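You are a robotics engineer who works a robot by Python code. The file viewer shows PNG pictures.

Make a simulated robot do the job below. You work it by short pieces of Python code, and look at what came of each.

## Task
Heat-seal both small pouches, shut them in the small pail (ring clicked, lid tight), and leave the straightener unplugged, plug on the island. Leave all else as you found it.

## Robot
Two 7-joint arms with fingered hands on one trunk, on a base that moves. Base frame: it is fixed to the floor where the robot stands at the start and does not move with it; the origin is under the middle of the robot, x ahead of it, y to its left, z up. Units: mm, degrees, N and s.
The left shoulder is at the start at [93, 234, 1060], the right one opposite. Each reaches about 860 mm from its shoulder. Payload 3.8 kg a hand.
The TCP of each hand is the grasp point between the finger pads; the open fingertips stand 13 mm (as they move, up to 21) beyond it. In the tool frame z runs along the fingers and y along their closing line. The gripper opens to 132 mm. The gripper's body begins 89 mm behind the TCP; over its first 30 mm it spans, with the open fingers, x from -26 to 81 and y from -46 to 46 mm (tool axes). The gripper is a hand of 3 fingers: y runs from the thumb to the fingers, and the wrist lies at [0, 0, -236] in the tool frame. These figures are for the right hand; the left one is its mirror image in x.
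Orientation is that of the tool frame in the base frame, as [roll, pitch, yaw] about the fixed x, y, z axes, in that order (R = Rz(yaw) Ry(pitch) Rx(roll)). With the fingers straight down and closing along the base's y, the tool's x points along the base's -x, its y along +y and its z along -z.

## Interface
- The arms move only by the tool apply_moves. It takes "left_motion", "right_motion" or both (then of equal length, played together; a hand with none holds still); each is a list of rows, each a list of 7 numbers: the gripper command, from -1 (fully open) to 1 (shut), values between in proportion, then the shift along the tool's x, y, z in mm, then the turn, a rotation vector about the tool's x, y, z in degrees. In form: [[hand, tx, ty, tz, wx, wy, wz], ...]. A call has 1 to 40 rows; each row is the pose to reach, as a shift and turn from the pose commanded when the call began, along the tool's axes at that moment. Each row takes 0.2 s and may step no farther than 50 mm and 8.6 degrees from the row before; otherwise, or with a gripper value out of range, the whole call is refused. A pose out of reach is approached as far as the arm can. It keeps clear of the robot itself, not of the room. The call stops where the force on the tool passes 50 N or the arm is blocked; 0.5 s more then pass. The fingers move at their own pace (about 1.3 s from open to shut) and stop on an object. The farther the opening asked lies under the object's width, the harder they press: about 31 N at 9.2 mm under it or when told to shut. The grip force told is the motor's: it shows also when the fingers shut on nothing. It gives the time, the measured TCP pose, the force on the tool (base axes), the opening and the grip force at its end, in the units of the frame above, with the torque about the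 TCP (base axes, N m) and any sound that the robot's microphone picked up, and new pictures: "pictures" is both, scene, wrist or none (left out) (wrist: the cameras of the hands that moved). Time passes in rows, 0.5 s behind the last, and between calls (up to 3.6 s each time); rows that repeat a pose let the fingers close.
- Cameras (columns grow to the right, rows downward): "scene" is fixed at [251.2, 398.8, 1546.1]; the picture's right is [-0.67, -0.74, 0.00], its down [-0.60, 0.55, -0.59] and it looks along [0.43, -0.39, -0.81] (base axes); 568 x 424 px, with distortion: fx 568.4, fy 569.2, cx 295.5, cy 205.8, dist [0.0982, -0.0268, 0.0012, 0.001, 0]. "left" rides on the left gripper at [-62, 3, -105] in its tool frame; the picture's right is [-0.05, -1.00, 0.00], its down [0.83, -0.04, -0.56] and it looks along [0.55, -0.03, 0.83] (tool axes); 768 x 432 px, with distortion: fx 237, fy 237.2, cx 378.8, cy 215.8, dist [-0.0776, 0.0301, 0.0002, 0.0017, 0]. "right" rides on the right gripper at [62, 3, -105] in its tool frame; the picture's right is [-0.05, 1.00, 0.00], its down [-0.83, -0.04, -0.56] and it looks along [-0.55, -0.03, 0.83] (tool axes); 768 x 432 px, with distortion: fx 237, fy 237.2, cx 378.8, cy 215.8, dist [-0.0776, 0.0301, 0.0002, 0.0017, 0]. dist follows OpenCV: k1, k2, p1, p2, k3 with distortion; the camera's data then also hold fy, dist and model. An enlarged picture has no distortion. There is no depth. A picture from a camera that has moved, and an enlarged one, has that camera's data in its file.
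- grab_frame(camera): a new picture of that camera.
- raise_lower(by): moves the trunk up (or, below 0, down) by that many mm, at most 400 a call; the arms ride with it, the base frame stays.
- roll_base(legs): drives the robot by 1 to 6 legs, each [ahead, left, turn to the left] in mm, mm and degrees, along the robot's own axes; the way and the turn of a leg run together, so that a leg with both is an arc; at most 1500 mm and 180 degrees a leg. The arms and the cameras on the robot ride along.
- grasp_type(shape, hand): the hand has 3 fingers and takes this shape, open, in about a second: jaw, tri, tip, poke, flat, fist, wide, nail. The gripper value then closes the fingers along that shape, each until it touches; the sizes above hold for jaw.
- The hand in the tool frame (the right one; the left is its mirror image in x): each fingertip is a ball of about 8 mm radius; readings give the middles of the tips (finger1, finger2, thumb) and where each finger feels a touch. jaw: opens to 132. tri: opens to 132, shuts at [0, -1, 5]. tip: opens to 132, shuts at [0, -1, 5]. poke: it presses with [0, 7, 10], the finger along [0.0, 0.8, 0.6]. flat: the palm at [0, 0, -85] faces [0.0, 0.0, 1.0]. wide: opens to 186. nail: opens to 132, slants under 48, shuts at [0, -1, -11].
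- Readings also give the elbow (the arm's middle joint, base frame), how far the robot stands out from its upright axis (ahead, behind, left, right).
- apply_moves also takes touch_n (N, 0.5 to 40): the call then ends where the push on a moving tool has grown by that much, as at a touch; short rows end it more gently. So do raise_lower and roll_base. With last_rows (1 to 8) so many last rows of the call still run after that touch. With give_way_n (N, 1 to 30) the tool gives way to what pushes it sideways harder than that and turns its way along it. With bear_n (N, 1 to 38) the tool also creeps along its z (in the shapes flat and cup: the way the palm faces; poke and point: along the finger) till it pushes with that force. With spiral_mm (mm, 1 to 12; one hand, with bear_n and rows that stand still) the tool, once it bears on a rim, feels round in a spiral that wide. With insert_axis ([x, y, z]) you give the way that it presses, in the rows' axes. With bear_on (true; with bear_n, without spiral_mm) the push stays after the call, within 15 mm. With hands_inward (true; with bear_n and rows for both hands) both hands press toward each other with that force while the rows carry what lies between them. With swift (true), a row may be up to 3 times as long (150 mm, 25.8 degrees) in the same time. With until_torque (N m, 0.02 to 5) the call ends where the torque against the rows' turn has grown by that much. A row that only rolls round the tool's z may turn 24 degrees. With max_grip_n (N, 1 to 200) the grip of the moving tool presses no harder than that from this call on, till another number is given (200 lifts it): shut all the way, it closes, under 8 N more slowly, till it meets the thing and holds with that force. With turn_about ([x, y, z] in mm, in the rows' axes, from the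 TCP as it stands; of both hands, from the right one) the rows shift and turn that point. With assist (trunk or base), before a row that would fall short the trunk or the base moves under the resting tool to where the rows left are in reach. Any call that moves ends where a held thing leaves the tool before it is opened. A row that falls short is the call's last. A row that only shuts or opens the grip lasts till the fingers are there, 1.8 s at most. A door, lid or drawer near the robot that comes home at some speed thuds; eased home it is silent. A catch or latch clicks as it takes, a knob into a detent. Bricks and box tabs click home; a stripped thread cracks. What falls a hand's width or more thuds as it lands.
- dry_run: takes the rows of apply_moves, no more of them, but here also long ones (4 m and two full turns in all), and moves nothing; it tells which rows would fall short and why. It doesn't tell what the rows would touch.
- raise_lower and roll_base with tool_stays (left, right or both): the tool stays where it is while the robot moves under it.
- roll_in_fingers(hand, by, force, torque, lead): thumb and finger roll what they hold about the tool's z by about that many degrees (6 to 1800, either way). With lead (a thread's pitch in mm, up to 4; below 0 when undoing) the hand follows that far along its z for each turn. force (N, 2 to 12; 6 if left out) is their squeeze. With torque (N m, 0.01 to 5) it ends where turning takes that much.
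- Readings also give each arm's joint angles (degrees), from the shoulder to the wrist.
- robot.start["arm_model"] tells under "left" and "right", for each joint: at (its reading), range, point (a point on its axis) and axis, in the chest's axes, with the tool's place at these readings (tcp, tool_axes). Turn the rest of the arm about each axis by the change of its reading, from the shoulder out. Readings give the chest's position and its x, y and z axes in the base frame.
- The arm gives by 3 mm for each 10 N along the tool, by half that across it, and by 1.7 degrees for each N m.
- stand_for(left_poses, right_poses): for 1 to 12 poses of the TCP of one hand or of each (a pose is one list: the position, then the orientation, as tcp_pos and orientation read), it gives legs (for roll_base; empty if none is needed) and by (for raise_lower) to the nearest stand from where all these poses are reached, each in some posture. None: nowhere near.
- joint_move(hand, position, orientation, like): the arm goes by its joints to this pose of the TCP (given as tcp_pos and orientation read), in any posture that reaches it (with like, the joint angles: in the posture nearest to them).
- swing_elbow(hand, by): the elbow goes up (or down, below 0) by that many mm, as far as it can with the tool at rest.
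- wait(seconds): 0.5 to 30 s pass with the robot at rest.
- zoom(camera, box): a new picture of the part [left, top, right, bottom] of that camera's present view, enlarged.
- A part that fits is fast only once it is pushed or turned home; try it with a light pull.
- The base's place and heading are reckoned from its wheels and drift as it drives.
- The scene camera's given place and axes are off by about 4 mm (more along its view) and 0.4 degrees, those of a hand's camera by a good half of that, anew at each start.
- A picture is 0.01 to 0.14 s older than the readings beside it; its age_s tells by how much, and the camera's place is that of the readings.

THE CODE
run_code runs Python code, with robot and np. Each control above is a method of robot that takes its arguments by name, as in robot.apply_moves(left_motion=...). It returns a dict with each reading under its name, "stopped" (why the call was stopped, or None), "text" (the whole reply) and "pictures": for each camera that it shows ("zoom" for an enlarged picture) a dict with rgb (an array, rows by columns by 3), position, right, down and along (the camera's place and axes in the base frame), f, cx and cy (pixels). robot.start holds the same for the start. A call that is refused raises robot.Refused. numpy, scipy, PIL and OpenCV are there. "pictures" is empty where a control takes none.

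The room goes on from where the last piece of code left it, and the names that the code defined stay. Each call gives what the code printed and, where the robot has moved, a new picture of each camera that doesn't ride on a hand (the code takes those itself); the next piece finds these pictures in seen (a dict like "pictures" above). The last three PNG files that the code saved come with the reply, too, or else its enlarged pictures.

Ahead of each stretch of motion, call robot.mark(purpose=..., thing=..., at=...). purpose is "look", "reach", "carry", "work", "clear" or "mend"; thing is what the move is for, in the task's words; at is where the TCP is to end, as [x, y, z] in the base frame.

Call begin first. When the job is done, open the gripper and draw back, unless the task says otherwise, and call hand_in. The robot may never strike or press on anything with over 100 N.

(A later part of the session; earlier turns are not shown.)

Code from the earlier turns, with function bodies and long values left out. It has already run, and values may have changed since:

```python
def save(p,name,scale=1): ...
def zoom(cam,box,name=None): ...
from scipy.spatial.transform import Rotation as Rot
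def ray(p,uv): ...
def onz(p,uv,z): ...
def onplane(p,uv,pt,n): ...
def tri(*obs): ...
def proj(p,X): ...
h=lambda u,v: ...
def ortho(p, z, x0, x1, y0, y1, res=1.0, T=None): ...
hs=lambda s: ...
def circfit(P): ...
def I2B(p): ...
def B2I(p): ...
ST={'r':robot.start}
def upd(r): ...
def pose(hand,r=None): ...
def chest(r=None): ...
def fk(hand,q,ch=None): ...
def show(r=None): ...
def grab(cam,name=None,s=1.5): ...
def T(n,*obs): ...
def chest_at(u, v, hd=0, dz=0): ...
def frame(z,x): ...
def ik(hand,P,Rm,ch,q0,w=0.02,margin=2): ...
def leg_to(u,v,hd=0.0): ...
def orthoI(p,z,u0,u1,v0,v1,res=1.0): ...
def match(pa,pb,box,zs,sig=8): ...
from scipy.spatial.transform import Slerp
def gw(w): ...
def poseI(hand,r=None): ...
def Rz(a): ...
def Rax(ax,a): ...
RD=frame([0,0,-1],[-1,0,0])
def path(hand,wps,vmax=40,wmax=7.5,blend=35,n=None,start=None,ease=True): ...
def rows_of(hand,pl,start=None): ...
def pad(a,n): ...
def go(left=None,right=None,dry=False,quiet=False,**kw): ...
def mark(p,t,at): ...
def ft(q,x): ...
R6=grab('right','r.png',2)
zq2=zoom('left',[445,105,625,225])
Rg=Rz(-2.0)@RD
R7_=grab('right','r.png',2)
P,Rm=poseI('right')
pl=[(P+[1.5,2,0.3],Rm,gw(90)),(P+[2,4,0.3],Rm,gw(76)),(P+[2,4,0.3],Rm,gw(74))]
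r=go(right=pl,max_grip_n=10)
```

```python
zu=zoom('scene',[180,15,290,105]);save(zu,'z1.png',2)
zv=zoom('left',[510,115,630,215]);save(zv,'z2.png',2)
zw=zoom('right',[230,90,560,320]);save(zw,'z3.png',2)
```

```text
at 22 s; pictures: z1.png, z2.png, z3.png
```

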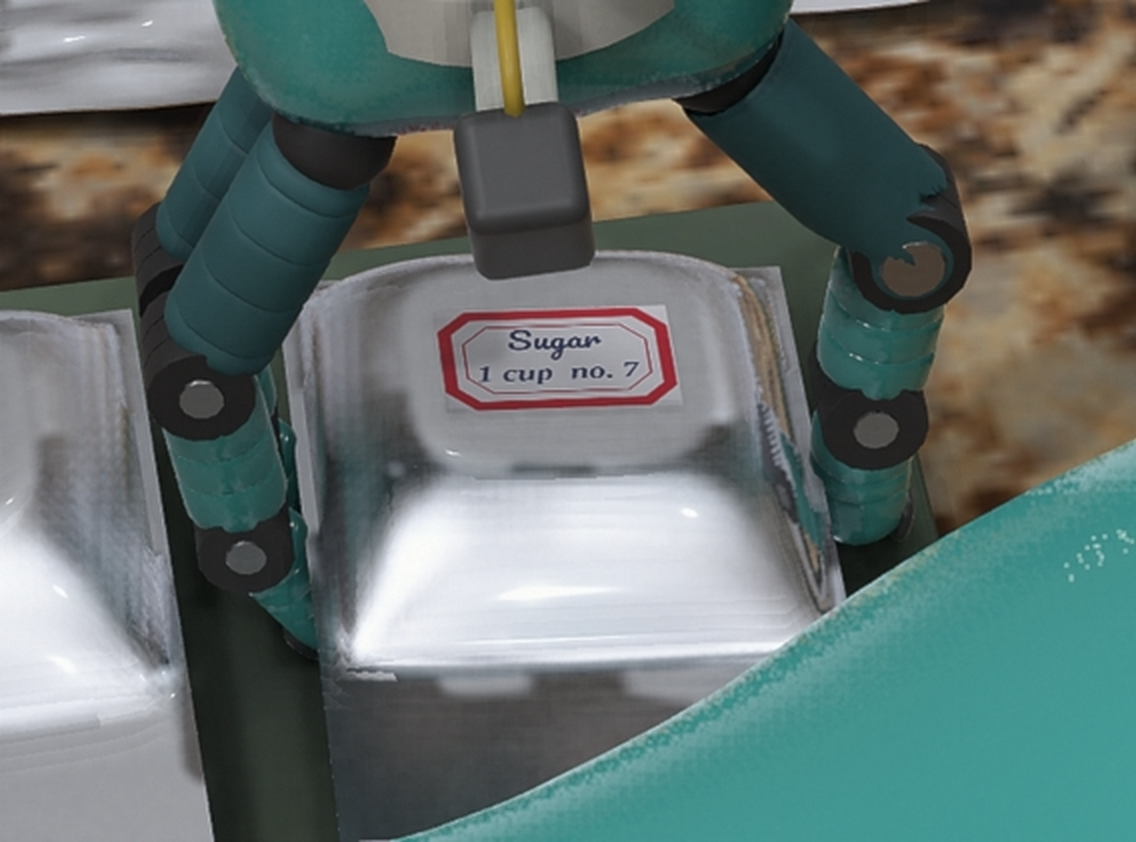

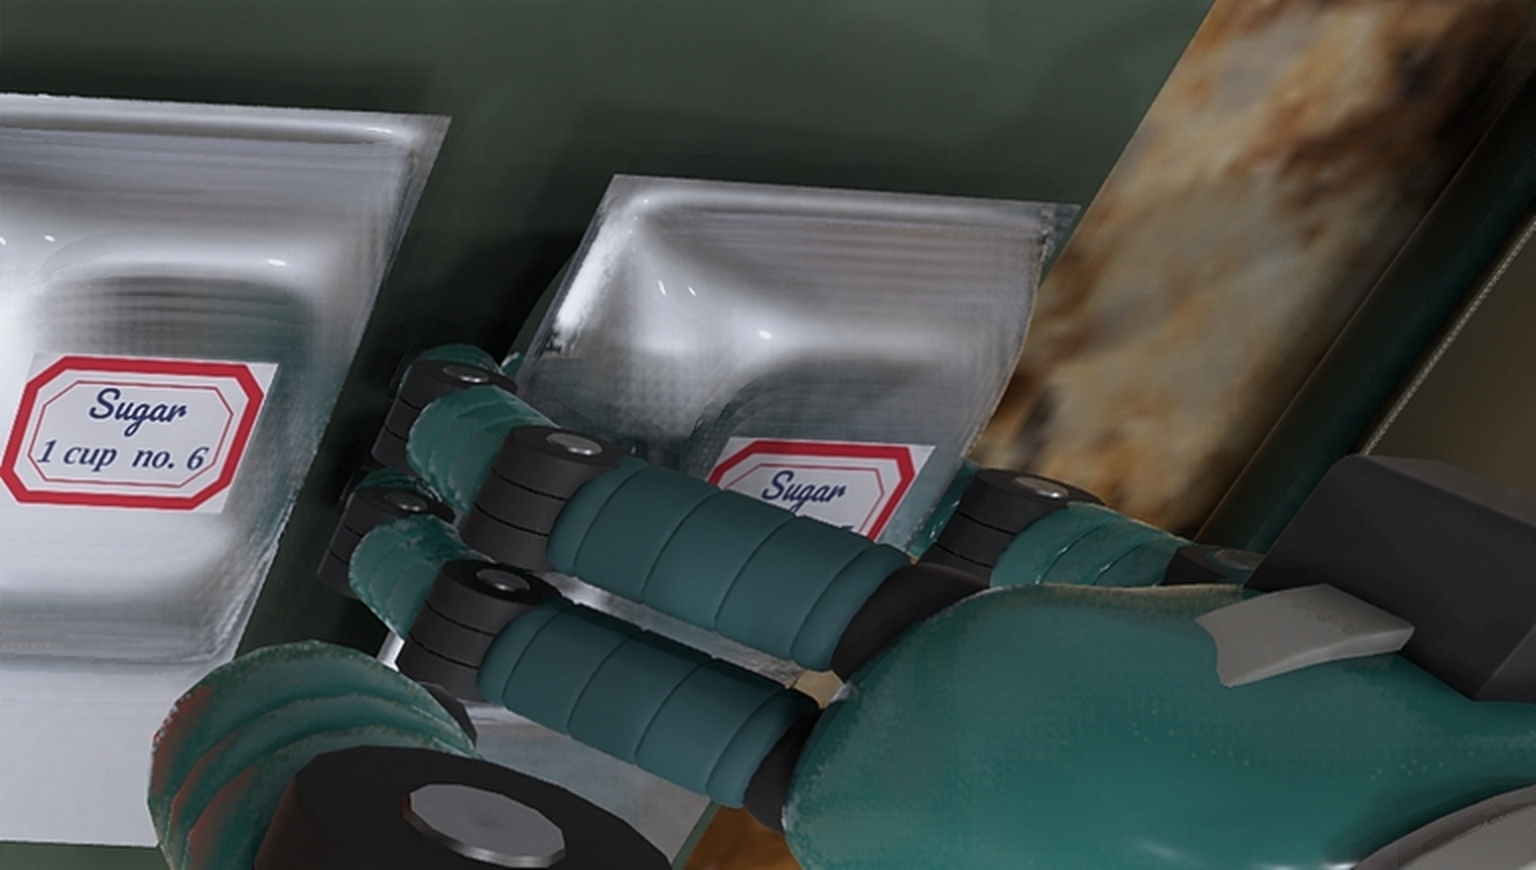

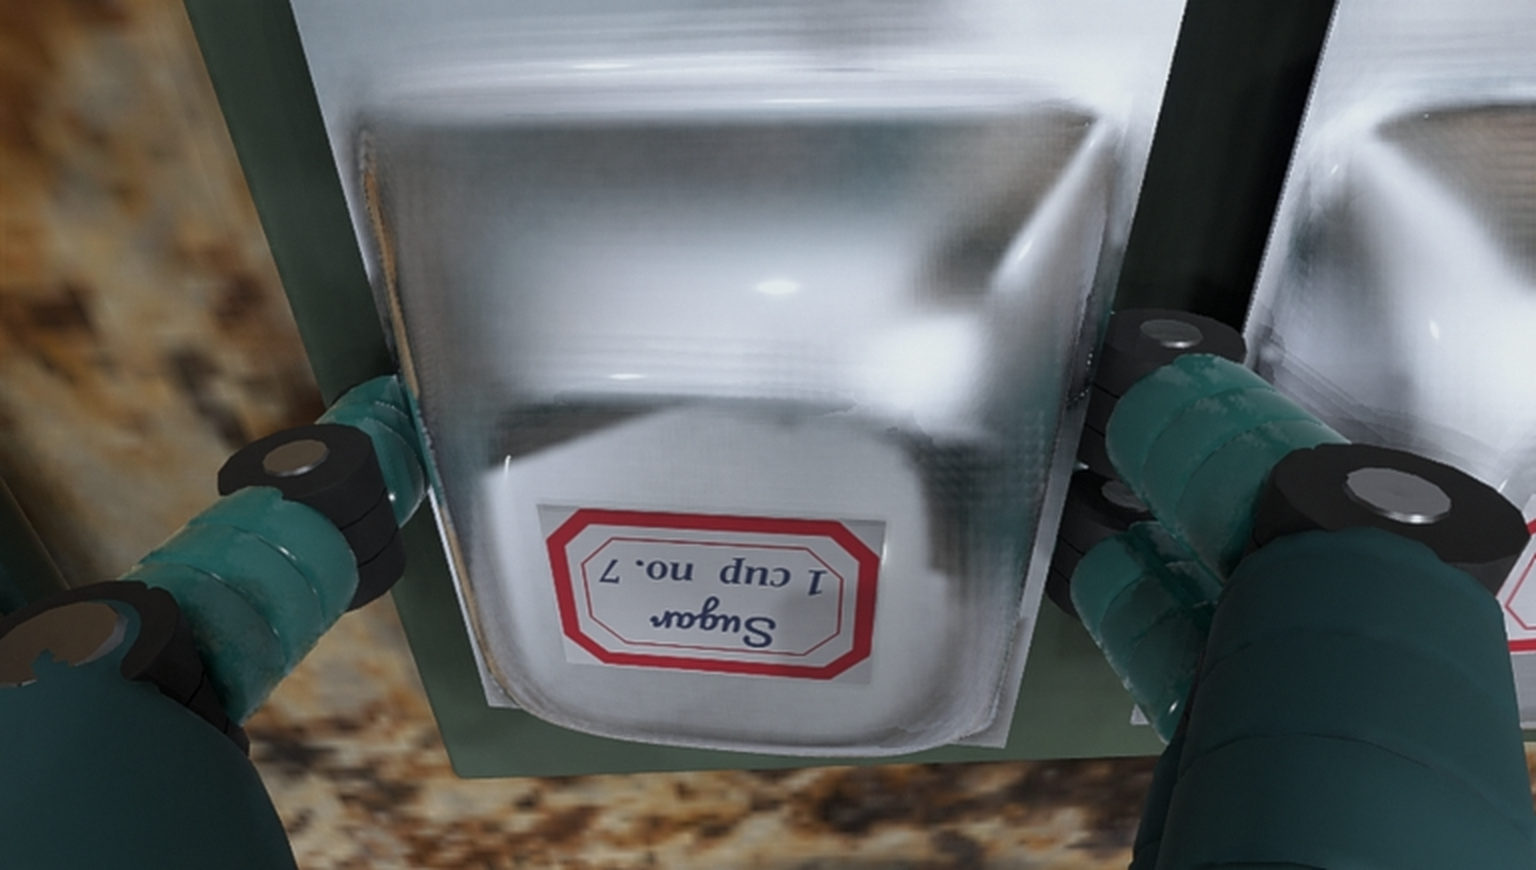

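```python
P,Rm=poseI('right')
tl=lambda X:Rm.T@(np.array(X)-P)
a=T('bR',(zw,h(489,706)),(zv,h(1079,205)));b=T('bL',(zw,h(1005,748)),(zv,h(613,175)))
print(tl(a),tl(b),np.linalg.norm(a-b),np.degrees(np.arctan2(b[2]-a[2],b[1]-a[1])))
c=T('label bR',(zw,h(567,662)),(zv,h(934,446)));d=T('label bL',(zw,h(869,684)),(zv,h(727,436)))
e=T('p6 bR',(zw,h(1130,722)),(zv,h(451,116)))
for n,a_,b_ in [('F DIP',(1170,333),(246,558)),('F PIP',(1398,495),(201,399)),('T DIP',(294,457),(877,429)),('T PIP',(50,645),(913,269))]:
    print(n,tl(T(n,(zw,h(*a_)),(zu,h(*b_)))))
```

```text
bR [773.6 377.3 934.6] [1.9 1.9]
bL [776.3 464.8 946.2] [1.4 1.4]
[-54.  -42.4  -2.1] [-54.   45.  -14.4] 88.27735703419302 7.597325061712908
label bR [739.6 400.9 958.4] [1.7 1.7]
label bL [740.9 439.7 963.4] [1.3 1.3]
p6 bR [781.9 488.8 937.8] [1.5 1.5]
F DIP [705.4 479.  946.1] [2.7 2.7]
F DIP [ 17.3  57.1 -14.4]
F PIP [705.8 482.7 979. ] [2.2 2.2]
F PIP [ 17.   60.6 -47.3]
T DIP [706.6 376.  956.3] [0.8 0.8]
T DIP [ 13.  -45.9 -23.9]
T PIP [705.5 368.8 987.4] [1.5 1.5]
T PIP [ 13.8 -53.4 -55. ]
at 22 s; pictures: none, as the robot has not moved
```

```python
mark('carry','small pouch no. 7',(755.5,185,930))
P,Rm=poseI('right')
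pl=path('right',[(P+[0,0,22],None,None)],vmax=6)
r=go(right=pl);print(r['right_fingertips'])
R9=grab('right','r.png',1.5)
```

```text
t 23.1 stopped: stopped in row 5 (right hand): the held thing left the tool; the commanded pose is now the measured one
left I [ 783.   702.6 1165.9] x [-1.0, -0.0, 0.0] y [-0.0, 1.0, -0.0] z [-0.0, -0.0, -1.0] F [-0.3  1.   1. ] T [0.01, 0.01, -0.01] w 132.2 g 0.0 q [92.4, 70.2, -52.3, 76.0, -84.4, 115.2, -60.7] elb [ 533.5  808.9 1270.6]
right I [721.7 422.7 948.4] x [-1.0, 0.03, -0.0] y [0.03, 1.0, -0.01] z [0.0, -0.01, -1.0] F [0.1 0.3 0.1] T [-0.04, -0.03, 0.02] w 75.7 g 0.1 q [92.0, 18.1, -69.4, 79.4, 84.6, -92.8, -9.3] elb [ 635.3  137.3 1176.8]
base [289. 348.] -0.3 trunk [-482.0, 0.0]
   right_touch : [None, [-11.2, 42.1, -3.0], [0.3, -39.3, 6.7]]
   right joints allow a turn about the tool's z of : [190.0, -160.0]
   stopped in row 5 (right hand) : the held thing left the tool; the commanded pose is now the measured one
[[11.1, 46.0, 5.1], [-12.2, 46.2, 5.1], [0.4, -46.1, 4.1]]
at 23 s; pictures: scene, r.png
```

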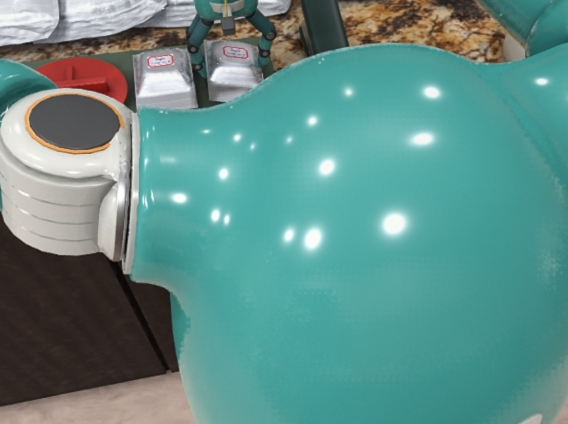

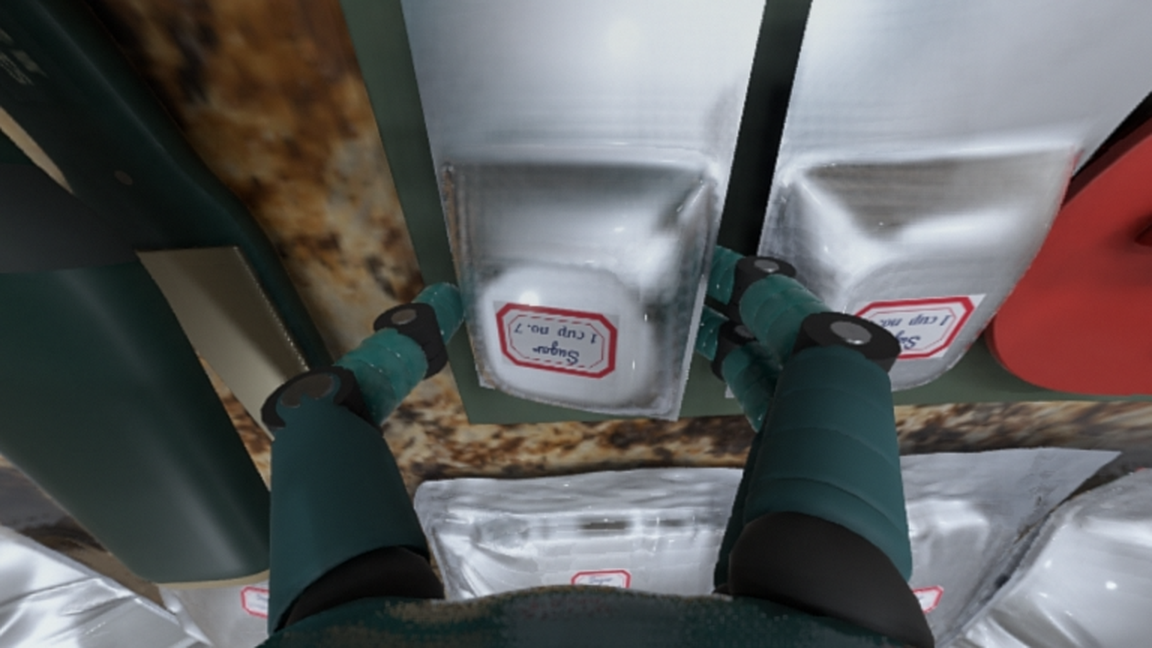

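```python
r=upd(robot.wait(seconds=1.0));show();print(r['right_contact_force'],r['right_torque'],r['left_contact_force'],r['right_fingertips'])
zu=zoom('scene',[170,10,290,110]);save(zu,'z1.png',2)
zv=zoom('left',[510,115,630,215]);save(zv,'z2.png',2)
zw=zoom('right',[230,90,560,320]);save(zw,'z3.png',2)
```

```text
t 24.1 stopped: None
left I [ 783.   702.6 1166. ] x [-1.0, -0.0, 0.0] y [-0.0, 1.0, -0.0] z [-0.0, -0.0, -1.0] F [0.1 0.2 0.6] T [-0.01, -0.02, 0.0] w 132.2 g 0.0 q [92.5, 70.3, -52.3, 76.0, -84.4, 115.2, -60.7] elb [ 533.5  808.9 1270.6]
right I [721.5 422.7 948.3] x [-1.0, 0.03, -0.0] y [0.03, 1.0, -0.01] z [0.0, -0.01, -1.0] F [ 0.1 -0.   0.8] T [-0.05, 0.01, 0.01] w 75.7 g 0.1 q [92.0, 18.1, -69.4, 79.4, 84.6, -92.8, -9.3] elb [ 635.3  137.3 1176.8]
base [289. 348.] -0.3 trunk [-482.0, 0.0]
   left_mean force : [-0.05, 0.05, 0.05]
   right_mean force : [0.03, 0.09, 0.15]
   right_touch : [None, [-10.9, 41.3, -2.8], [-0.1, -38.9, 6.8]]
[0.1, -0.1, 0.8] [-0.04, 0.03, 0.01] [0.2, 0.1, 0.6] [[12.1, 45.9, 4.6], [-12.2, 46.2, 5.1], [0.4, -46.1, 4.1]]
at 24 s; pictures: scene, z1.png, z2.png, z3.png
```

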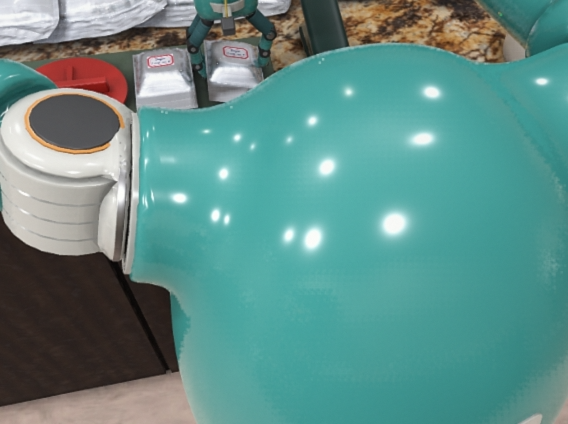

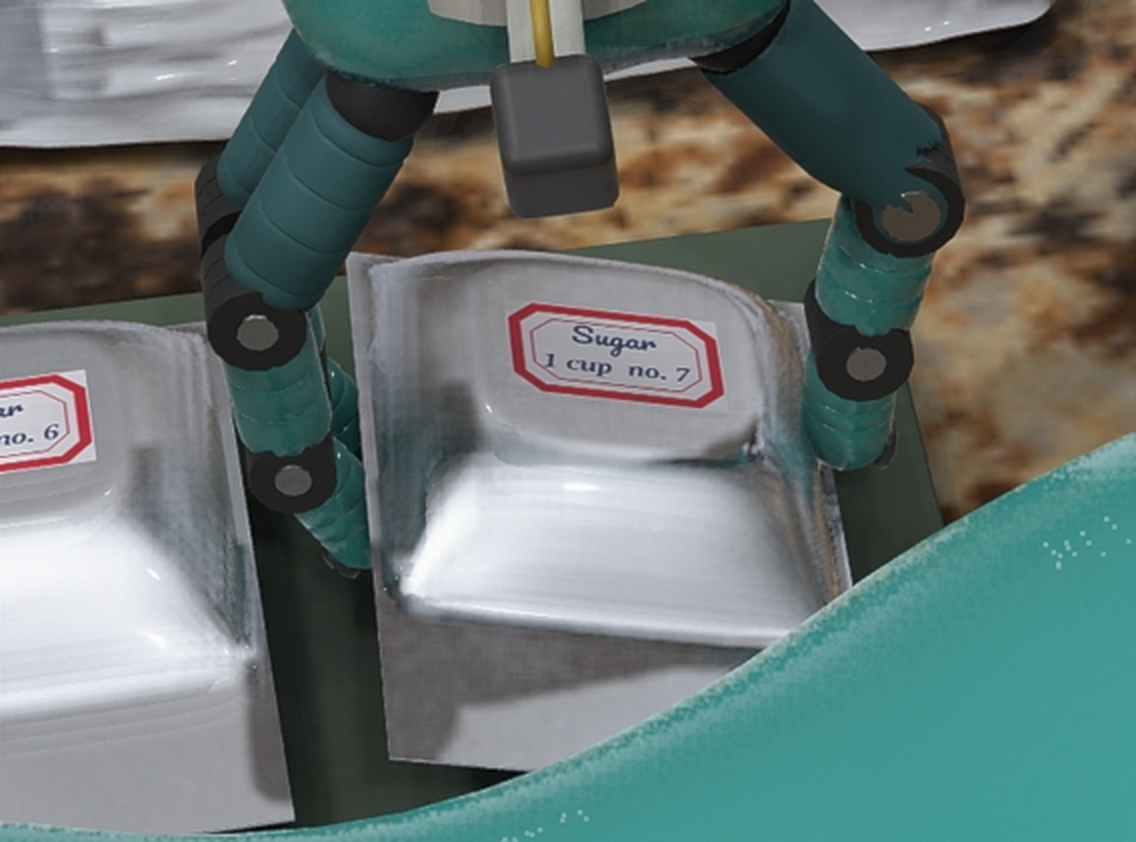

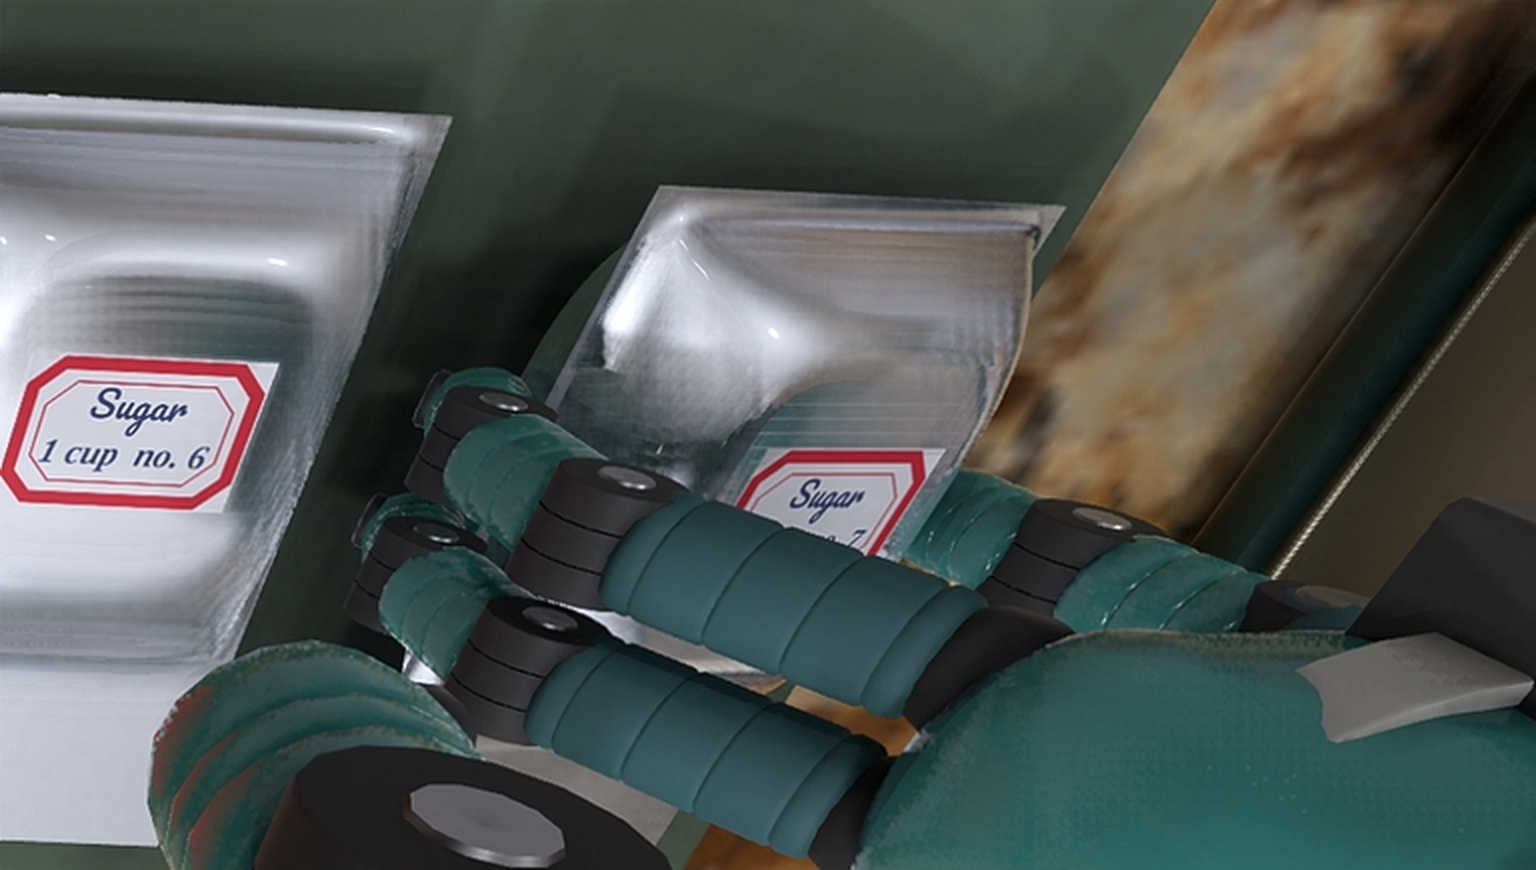

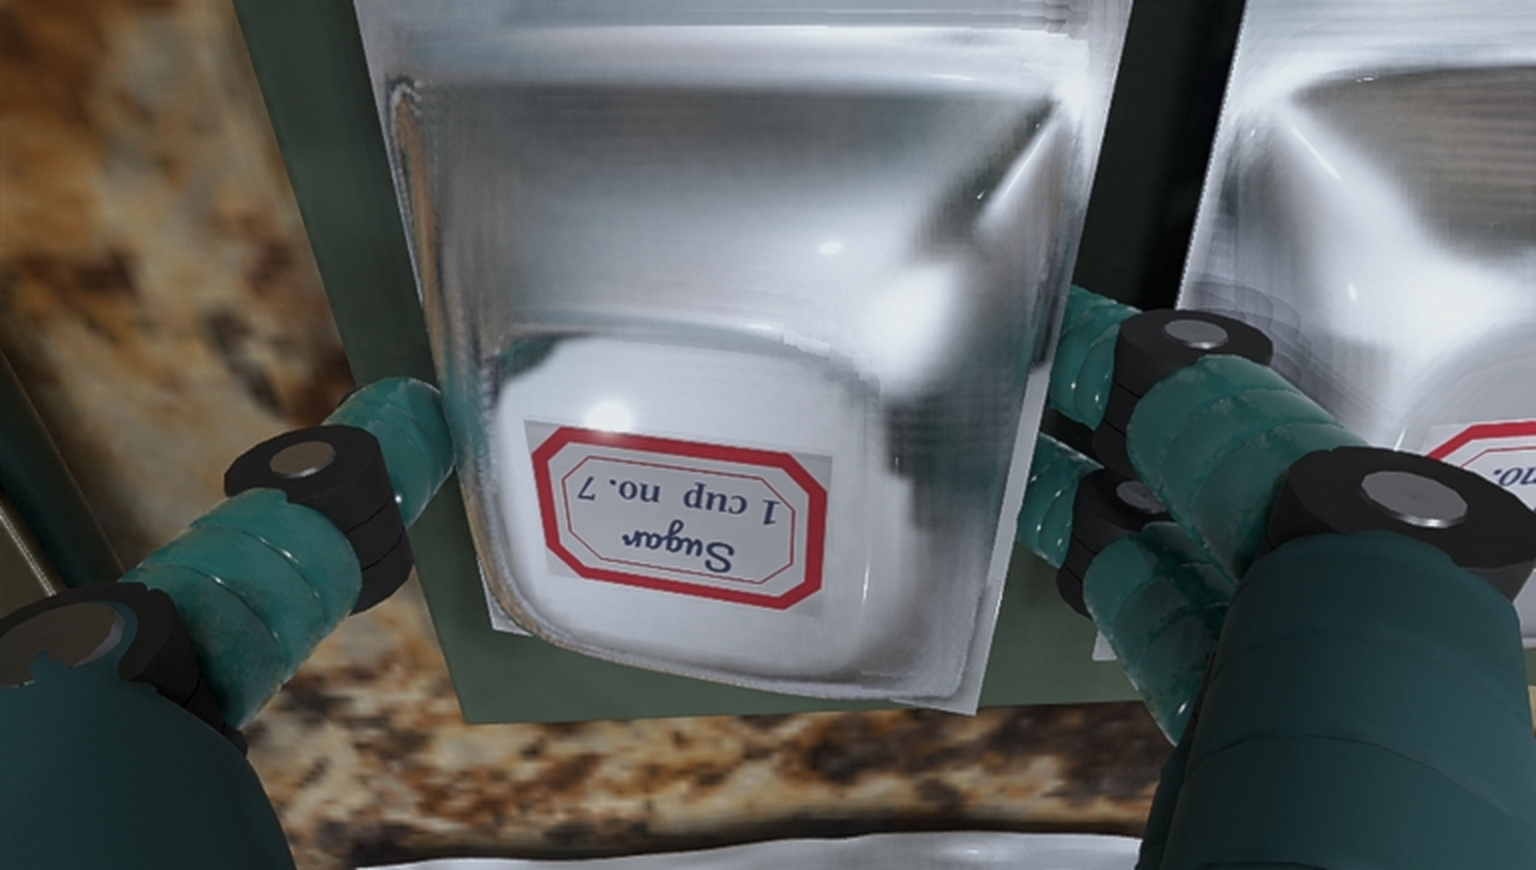

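```python
P,Rm=poseI('right')
a=T('bR',(zw,h(494,628)),(zv,h(1065,206)));b=T('bL',(zw,h(975,715)),(zv,h(660,185)))
ta,tb=tl(a),tl(b);print(ta,tb,np.linalg.norm(a-b),np.degrees(np.arctan2(b[2]-a[2],b[1]-a[1])))
T('label bR',(zw,h(547,574)),(zv,h(944,450)));T('label bL',(zw,h(818,616)),(zv,h(766,449)))
def inp(ta,tb,c):
    m=(ta+tb)[1:]/2;e=(tb-ta)[1:];e/=np.linalg.norm(e);n=np.array([e[1],-e[0]]);d=np.array(c)[1:]-m;return round(d@e,1),round(d@n,1)
print([inp(ta,tb,c) for c in ([-10.9,41.3,-2.8],[-0.1,-38.9,6.8])])
print([inp(np.array([-54,-42.4,-2.1]),np.array([-54,45,-14.4]),c) for c in ([11.6,42.8,-8.4],[-11.9,39.7,-2.5],[0.8,-40.2,-1.5])])
```

```text
bR [772.5 377.7 932.3] [2.3 2.3]
bL [776.7 463.6 954.8] [1.7 1.7]
[-52.3 -43.3  16.4] [-53.9  42.5  -6.7] 88.8716146813389 14.678547234281314
label bR [738.5 398.8 958. ] [1.9 1.9]
label bL [740.2 436.6 967.7] [1.7 1.7]
[(np.float64(42.3), np.float64(-3.4)), (np.float64(-37.7), np.float64(8.1))]
[(np.float64(41.1), np.float64(-5.6)), (np.float64(37.2), np.float64(-11.0)), (np.float64(-42.0), np.float64(-0.9))]
at 24 s; pictures: none, as the robot has not moved
```

```python
Rt7=Rax([1,0,0],4.7)@Rz(-2.3)@RD
mark('mend','small pouch no. 7',(722,421,934.7))
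P,Rm=poseI('right')
sl=Slerp([0,1],Rot.from_matrix([Rm,Rt7]))
pl=[(P+[0,-0.5,-2],sl([.15]).as_matrix()[0],gw(86)),(np.array([722,421,942.]),sl([.5]).as_matrix()[0],gw(100)),(np.array([722,420.5,937.]),sl([.85]).as_matrix()[0],gw(100)),(np.array([722,420.5,934.9]),Rt7,gw(100))]
r=go(right=pl)
def tips(hand):
    P,Rm=poseI(hand);return np.array([P+Rm@np.array(t) for t in ST['r'][hand+'_fingertips']])
def touches(hand):
    P,Rm=poseI(hand);return [None if t is None else np.round(P+Rm@np.array(t),1).tolist() for t in ST['r'].get(hand+'_touch',[])]
print(tips('right'))
zv=zoom('left',[510,115,630,215]);save(zv,'z2.png',2)
zw=zoom('right',[230,90,560,320]);save(zw,'z3.png',2)
```

```text
t 25.5 stopped: None
left I [ 782.9  702.9 1166. ] x [-1.0, -0.0, 0.0] y [-0.0, 1.0, -0.0] z [-0.0, -0.0, -1.0] F [ 0.1 -0.3  0.3] T [0.01, -0.02, 0.0] w 132.2 g 0.1 q [92.4, 70.3, -52.3, 76.0, -84.4, 115.2, -60.8] elb [ 533.8  810.7 1274. ]
right I [722.5 421.9 935. ] x [-1.0, 0.04, -0.0] y [0.04, 1.0, 0.08] z [0.0, 0.08, -1.0] F [0.7 0.9 0.1] T [-0.1, -0.01, -0.01] w 100.6 g 0.1 q [88.4, 21.1, -68.3, 83.4, 83.1, -88.3, -9.0] elb [ 633.2  116.4 1160. ]
base [289. 348.] -0.3 trunk [-482.0, 0.0]
   right_touch : [[11.6, 52.1, 1.7], [-12.1, 52.0, 1.7], [0.5, -59.5, 12.0]]
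   right joints allow a turn about the tool's z of : [180.0, -160.0]
[[712.9 481.  934.4]
 [736.1 480.9 934.8]
 [720.6 363.5 926.4]]
at 25 s; pictures: scene, z2.png, z3.png
```

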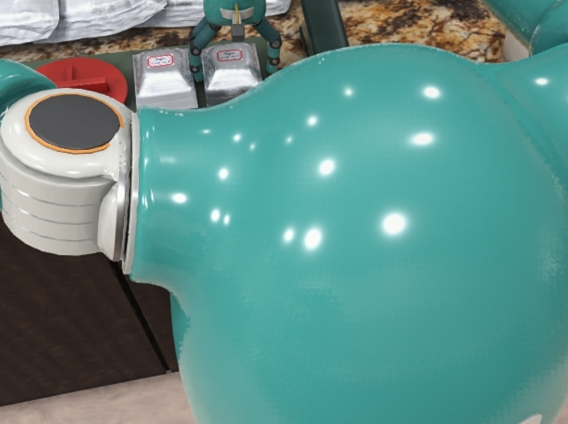

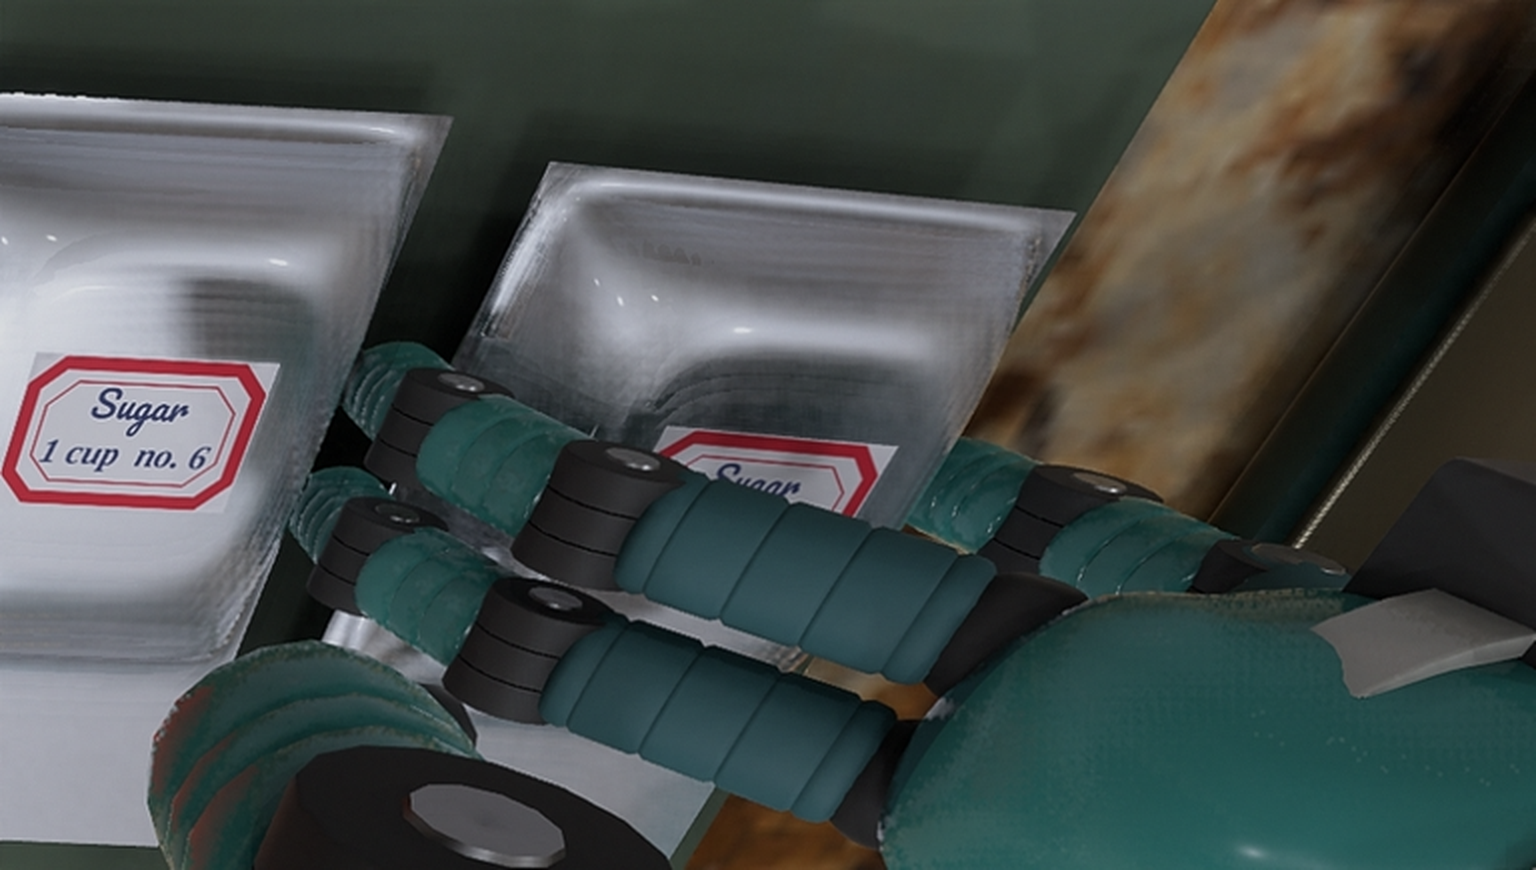

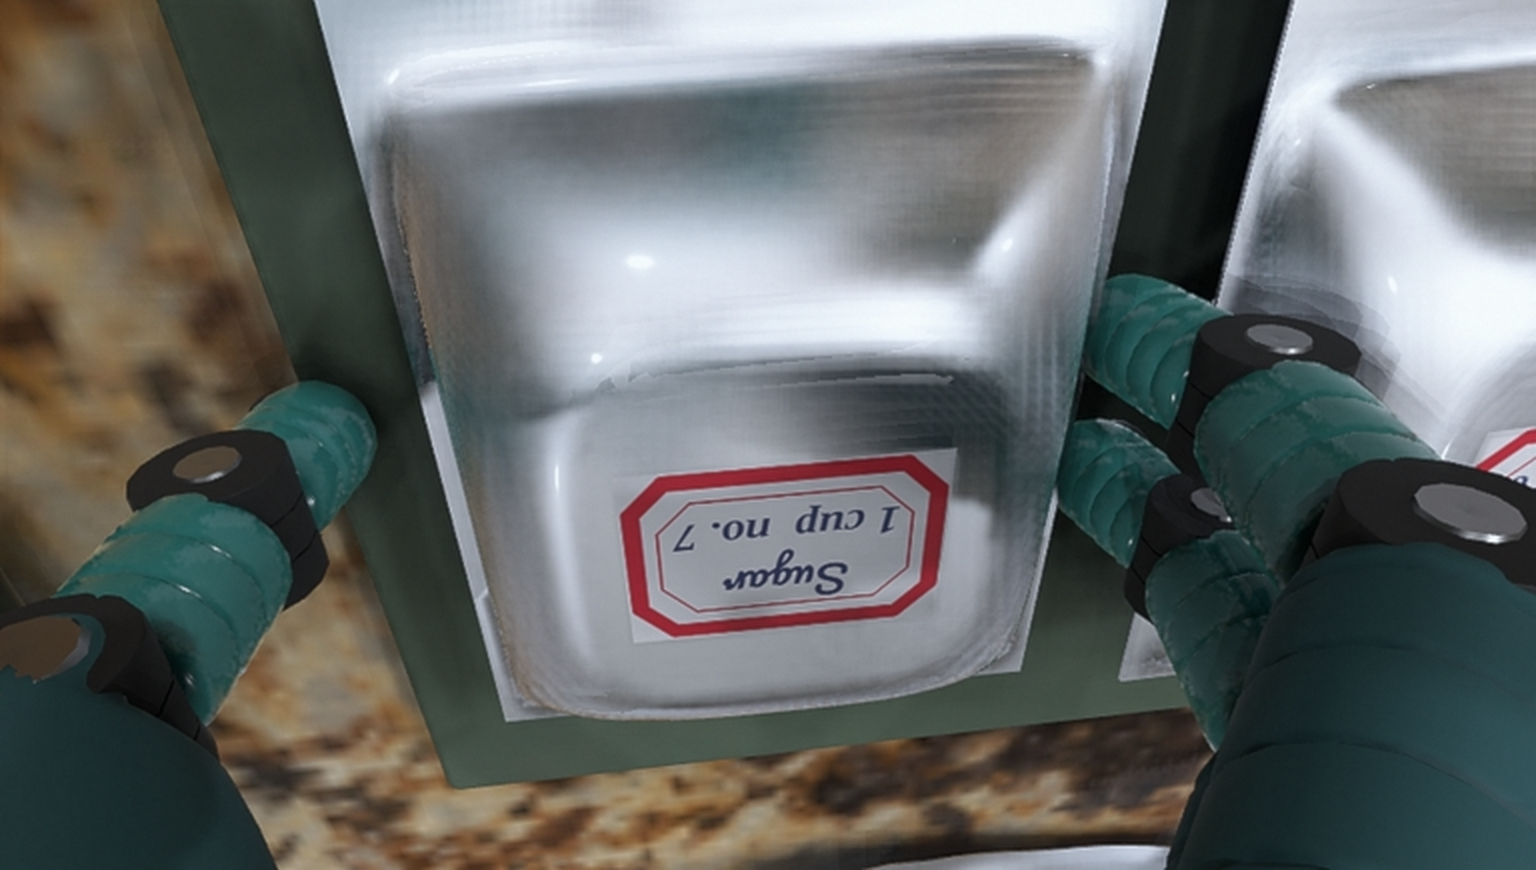

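```python
print(touches('right'),r['right_fingertips'])
a=T('bR',(zw,h(505,721)),(zv,h(1076,212)));b=T('bL',(zw,h(1021,670)),(zv,h(551,162)));c=T('p6bR',(zw,h(1119,681)),(zv,h(452,117)))
for q in [(505,721),(1021,670),(1119,681),(315,0),(1165,0),(1085,345),(1288,0)]: print(B2I(onz(zw,h(*q),938.2)))
```

```text
[[713.0, 474.4, 937.5], [736.6, 473.4, 937.5], [719.7, 363.6, 918.3]] [[11.9, 58.4, 5.3], [-11.3, 59.3, 5.0], [-0.4, -58.9, 3.9]]
bR [773.3 381.4 938.9] [1.8 1.8]
bL [776.  470.8 939.1] [1.5 1.5]
p6bR [782.  489.3 938.9] [1.2 1.2]
[772.2 382.9 938.2]
[775.5 472.  938.2]
[781.5 490.4 938.2]
[664.9 387.4 938.2]
[673.4 476.  938.2]
[713.9 473.6 938.2]
[674.8 489.9 938.2]
at 25 s; pictures: none, as the robot has not moved
```

```python
P,Rm=poseI('right')
pl=[(P+[0,3,0.5],Rm,gw(94)),(P+[0,6,0.7],Rm,gw(88)),(P+[0,6,0.7],Rm,gw(76)),(P+[0,6,0.7],Rm,gw(76))]
r=go(right=pl,max_grip_n=5);print(tips('right'),touches('right'),r['right_fingertips'])
zw=zoom('right',[230,90,560,320]);save(zw,'z3.png',2)
```

```text
t 31.5 stopped: None
left I [ 783.   702.3 1166.2] x [-1.0, -0.0, 0.0] y [-0.0, 1.0, -0.0] z [-0.0, -0.0, -1.0] F [-0.5 -0.7 -0.9] T [-0.01, -0.02, 0.0] w 132.2 g 0.1 q [92.5, 70.3, -52.3, 76.0, -84.4, 115.2, -60.7] elb [ 533.6  806.8 1272.1]
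right I [721.9 425.1 935.4] x [-1.0, 0.04, -0.0] y [0.04, 1.0, 0.08] z [0.0, 0.08, -1.0] F [-0.3 -3.2 -1.9] T [-0.02, -0.01, 0.01] w 95.6 g 5.0 q [88.6, 20.3, -68.4, 82.6, 83.0, -88.5, -9.0] elb [ 635.4  119.7 1157.1]
base [289. 348.] -0.3 trunk [-482.0, 0.0]
   left_mean force : [0.25, 0.0, -0.31]
   right_mean force : [-1.72, -3.01, -0.87]
   right_touch : [[11.7, 46.9, 1.8], [-12.0, 48.3, 2.2], [4.1, -65.7, 12.5]]
   right joints allow a turn about the tool's z of : [180.0, -160.0]
[[712.  479.8 933.5]
 [736.6 479.  933.7]
 [719.5 364.8 926.5]] [[711.8, 472.4, 937.4], [735.6, 473.0, 937.2], [715.4, 360.9, 917.6]] [[11.8, 53.9, 6.3], [-12.8, 54.0, 6.1], [0.2, -60.9, 3.9]]
at 32 s; pictures: scene, z3.png
```

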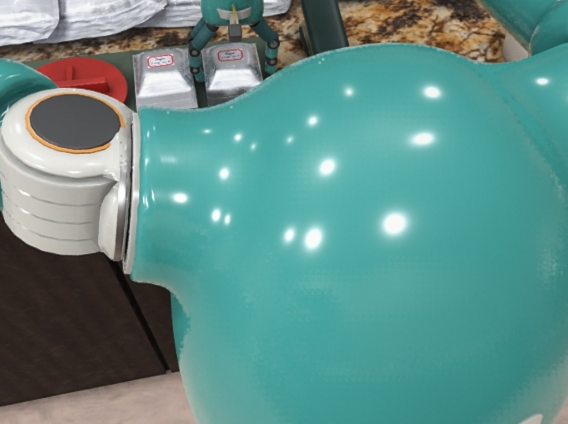

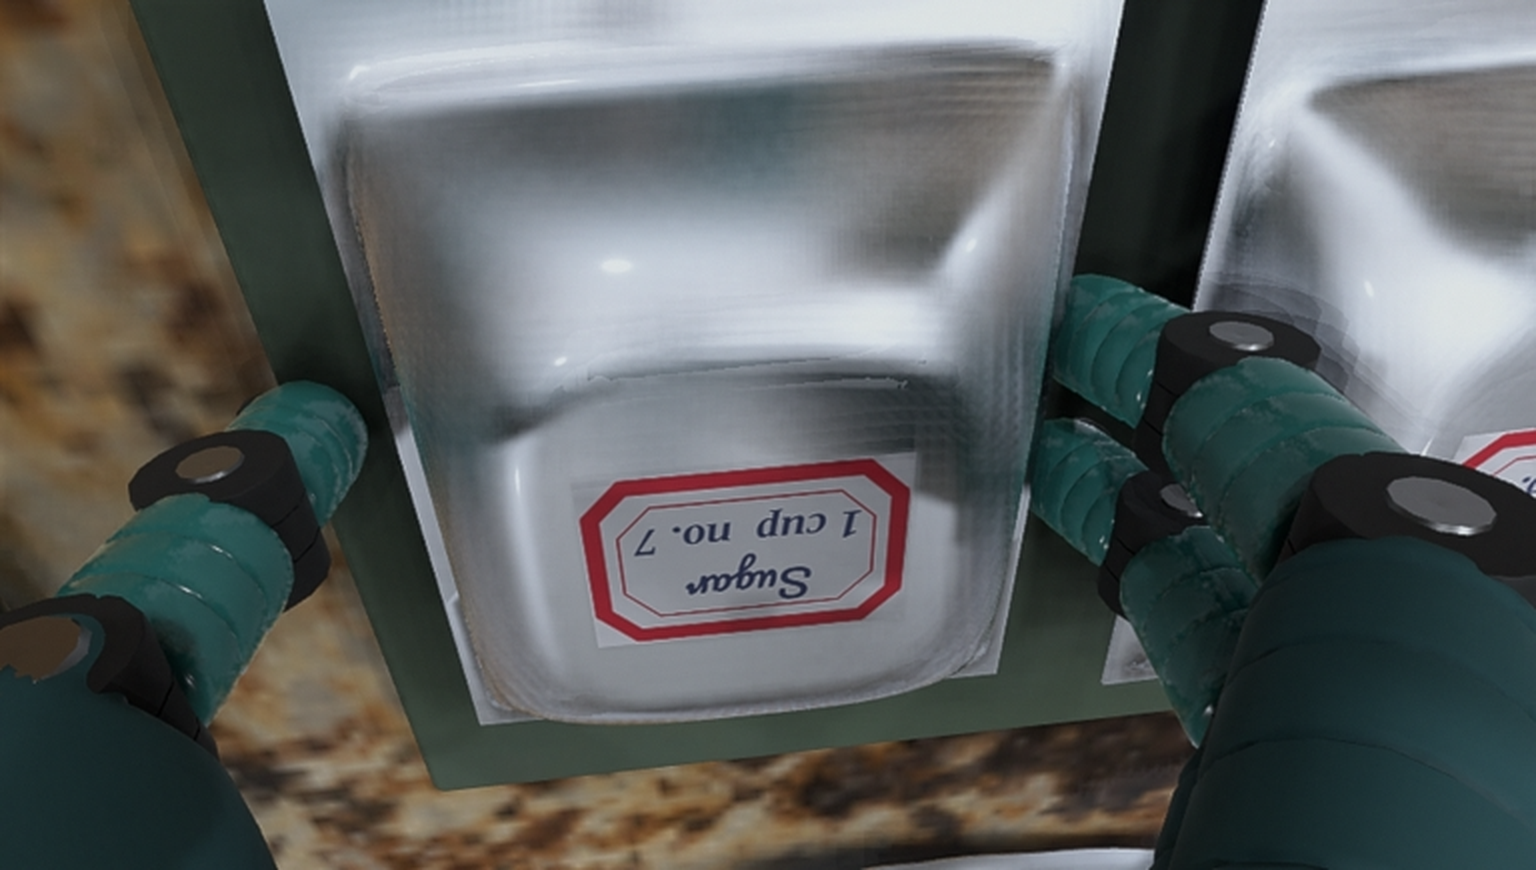

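```python
P,Rm=poseI('right')
pl=[(P+[0,1.0,1.8],Rm,gw(76))]*3
r=go(right=pl);print(tips('right'),touches('right'),r['right_fingertips'])
zw=zoom('right',[230,90,560,320]);save(zw,'z3.png',2)
```

```text
t 34.3 stopped: None
left I [ 784.1  702.6 1163.8] x [-1.0, -0.0, 0.0] y [-0.0, 1.0, -0.0] z [0.0, -0.0, -1.0] F [ 0.5 -0.4 -0.4] T [-0.04, -0.03, 0.01] w 132.2 g 0.0 q [92.5, 70.3, -52.3, 76.1, -84.4, 115.2, -60.7] elb [ 533.6  806.8 1272.1]
right I [722.1 425.5 935.7] x [-1.0, 0.04, 0.0] y [0.04, 1.0, 0.08] z [0.0, 0.08, -1.0] F [-1.6 -4.8 -2.9] T [0.06, -0.01, -0.05] w 95.2 g 4.7 q [88.7, 20.2, -68.3, 82.3, 83.1, -88.5, -9.1] elb [ 633.  123. 1158.]
base [288.9 348. ] -0.3 trunk [-482.0, 0.0]
   left_mean force : [-0.25, 0.27, -0.03]
   right_mean force : [-4.08, -3.83, -2.44]
   right_touch : [[11.0, 46.5, 1.4], None, [4.5, -66.9, 12.2]]
   right joints allow a turn about the tool's z of : [180.0, -160.0]
[[712.5 479.7 933.6]
 [736.9 479.3 934. ]
 [719.6 365.2 926.8]] [[712.8, 472.4, 938.1], None, [715.1, 360.1, 918.1]] [[11.6, 53.4, 6.5], [-12.8, 54.0, 6.1], [0.2, -60.9, 3.9]]
at 34 s; pictures: scene, z3.png
```

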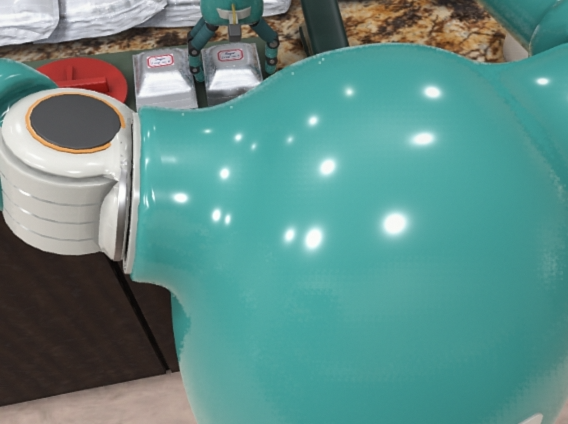

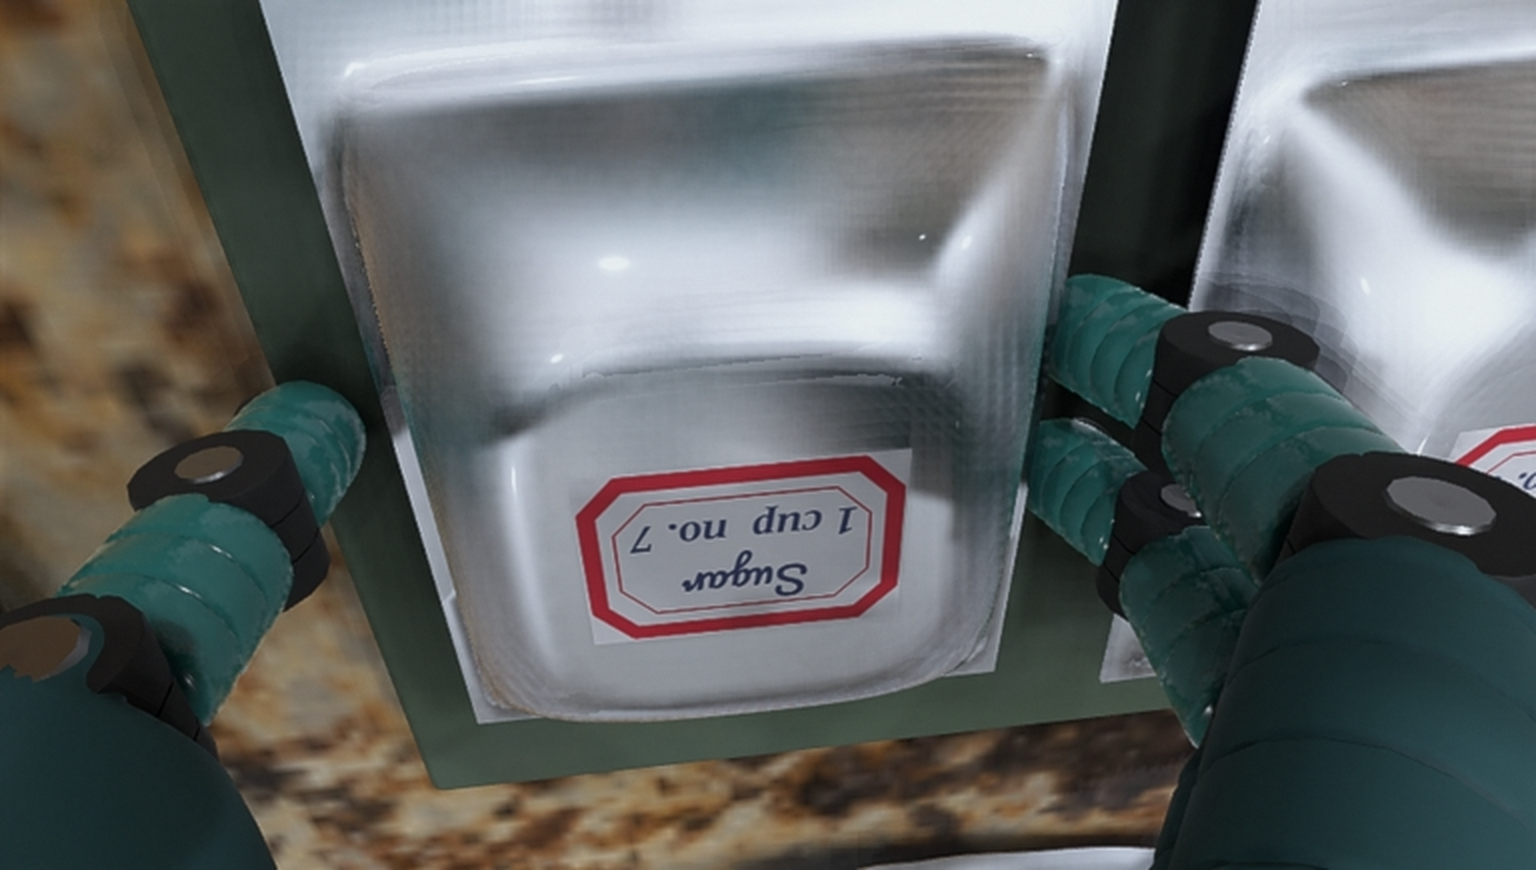

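```python
P,Rm=poseI('right')
pl=[(P+[0,-1.0,1.3],Rax([1,0,0],-1.3)@Rm,gw(76))]*3
r=go(right=pl);print(tips('right'),touches('right'),r['right_fingertips'])
zw=zoom('right',[230,90,560,320]);save(zw,'z3.png',2)
```

```text
t 37.5 stopped: None
left I [ 783.   703.7 1164.1] x [-1.0, -0.0, 0.0] y [-0.0, 1.0, -0.0] z [0.0, -0.0, -1.0] F [-1.   0.5  0.1] T [0.0, 0.01, -0.01] w 132.2 g 0.1 q [92.4, 70.2, -52.3, 76.0, -84.4, 115.2, -60.8] elb [ 533.6  806.8 1272.1]
right I [722.5 426.8 938.4] x [-1.0, 0.04, -0.0] y [0.04, 1.0, 0.06] z [0.01, 0.06, -1.0] F [-0.3  0.7  0.6] T [-0.02, -0.01, 0.04] w 87.1 g 4.9 q [89.6, 19.5, -68.6, 81.6, 83.2, -89.4, -8.8] elb [ 634.2  126.  1162.3]
base [288.9 348.1] -0.3 trunk [-482.0, 0.0]
   left_mean force : [0.02, -0.01, 0.11]
   right_mean force : [0.07, 0.38, -0.27]
   right_touch : [[11.0, 43.5, 4.1], [-11.7, 44.3, 4.8], [0.3, -44.8, -0.9]]
   right joints allow a turn about the tool's z of : [180.0, -160.0]
[[712.  478.8 936.1]
 [736.4 478.  935.4]
 [720.4 375.1 931.6]] [[713.1, 470.9, 937.0], [735.9, 470.8, 936.4], [720.5, 382.1, 936.5]] [[12.4, 51.3, 5.5], [-12.0, 51.4, 6.3], [0.2, -52.1, 3.5]]
at 37 s; pictures: scene, z3.png
```

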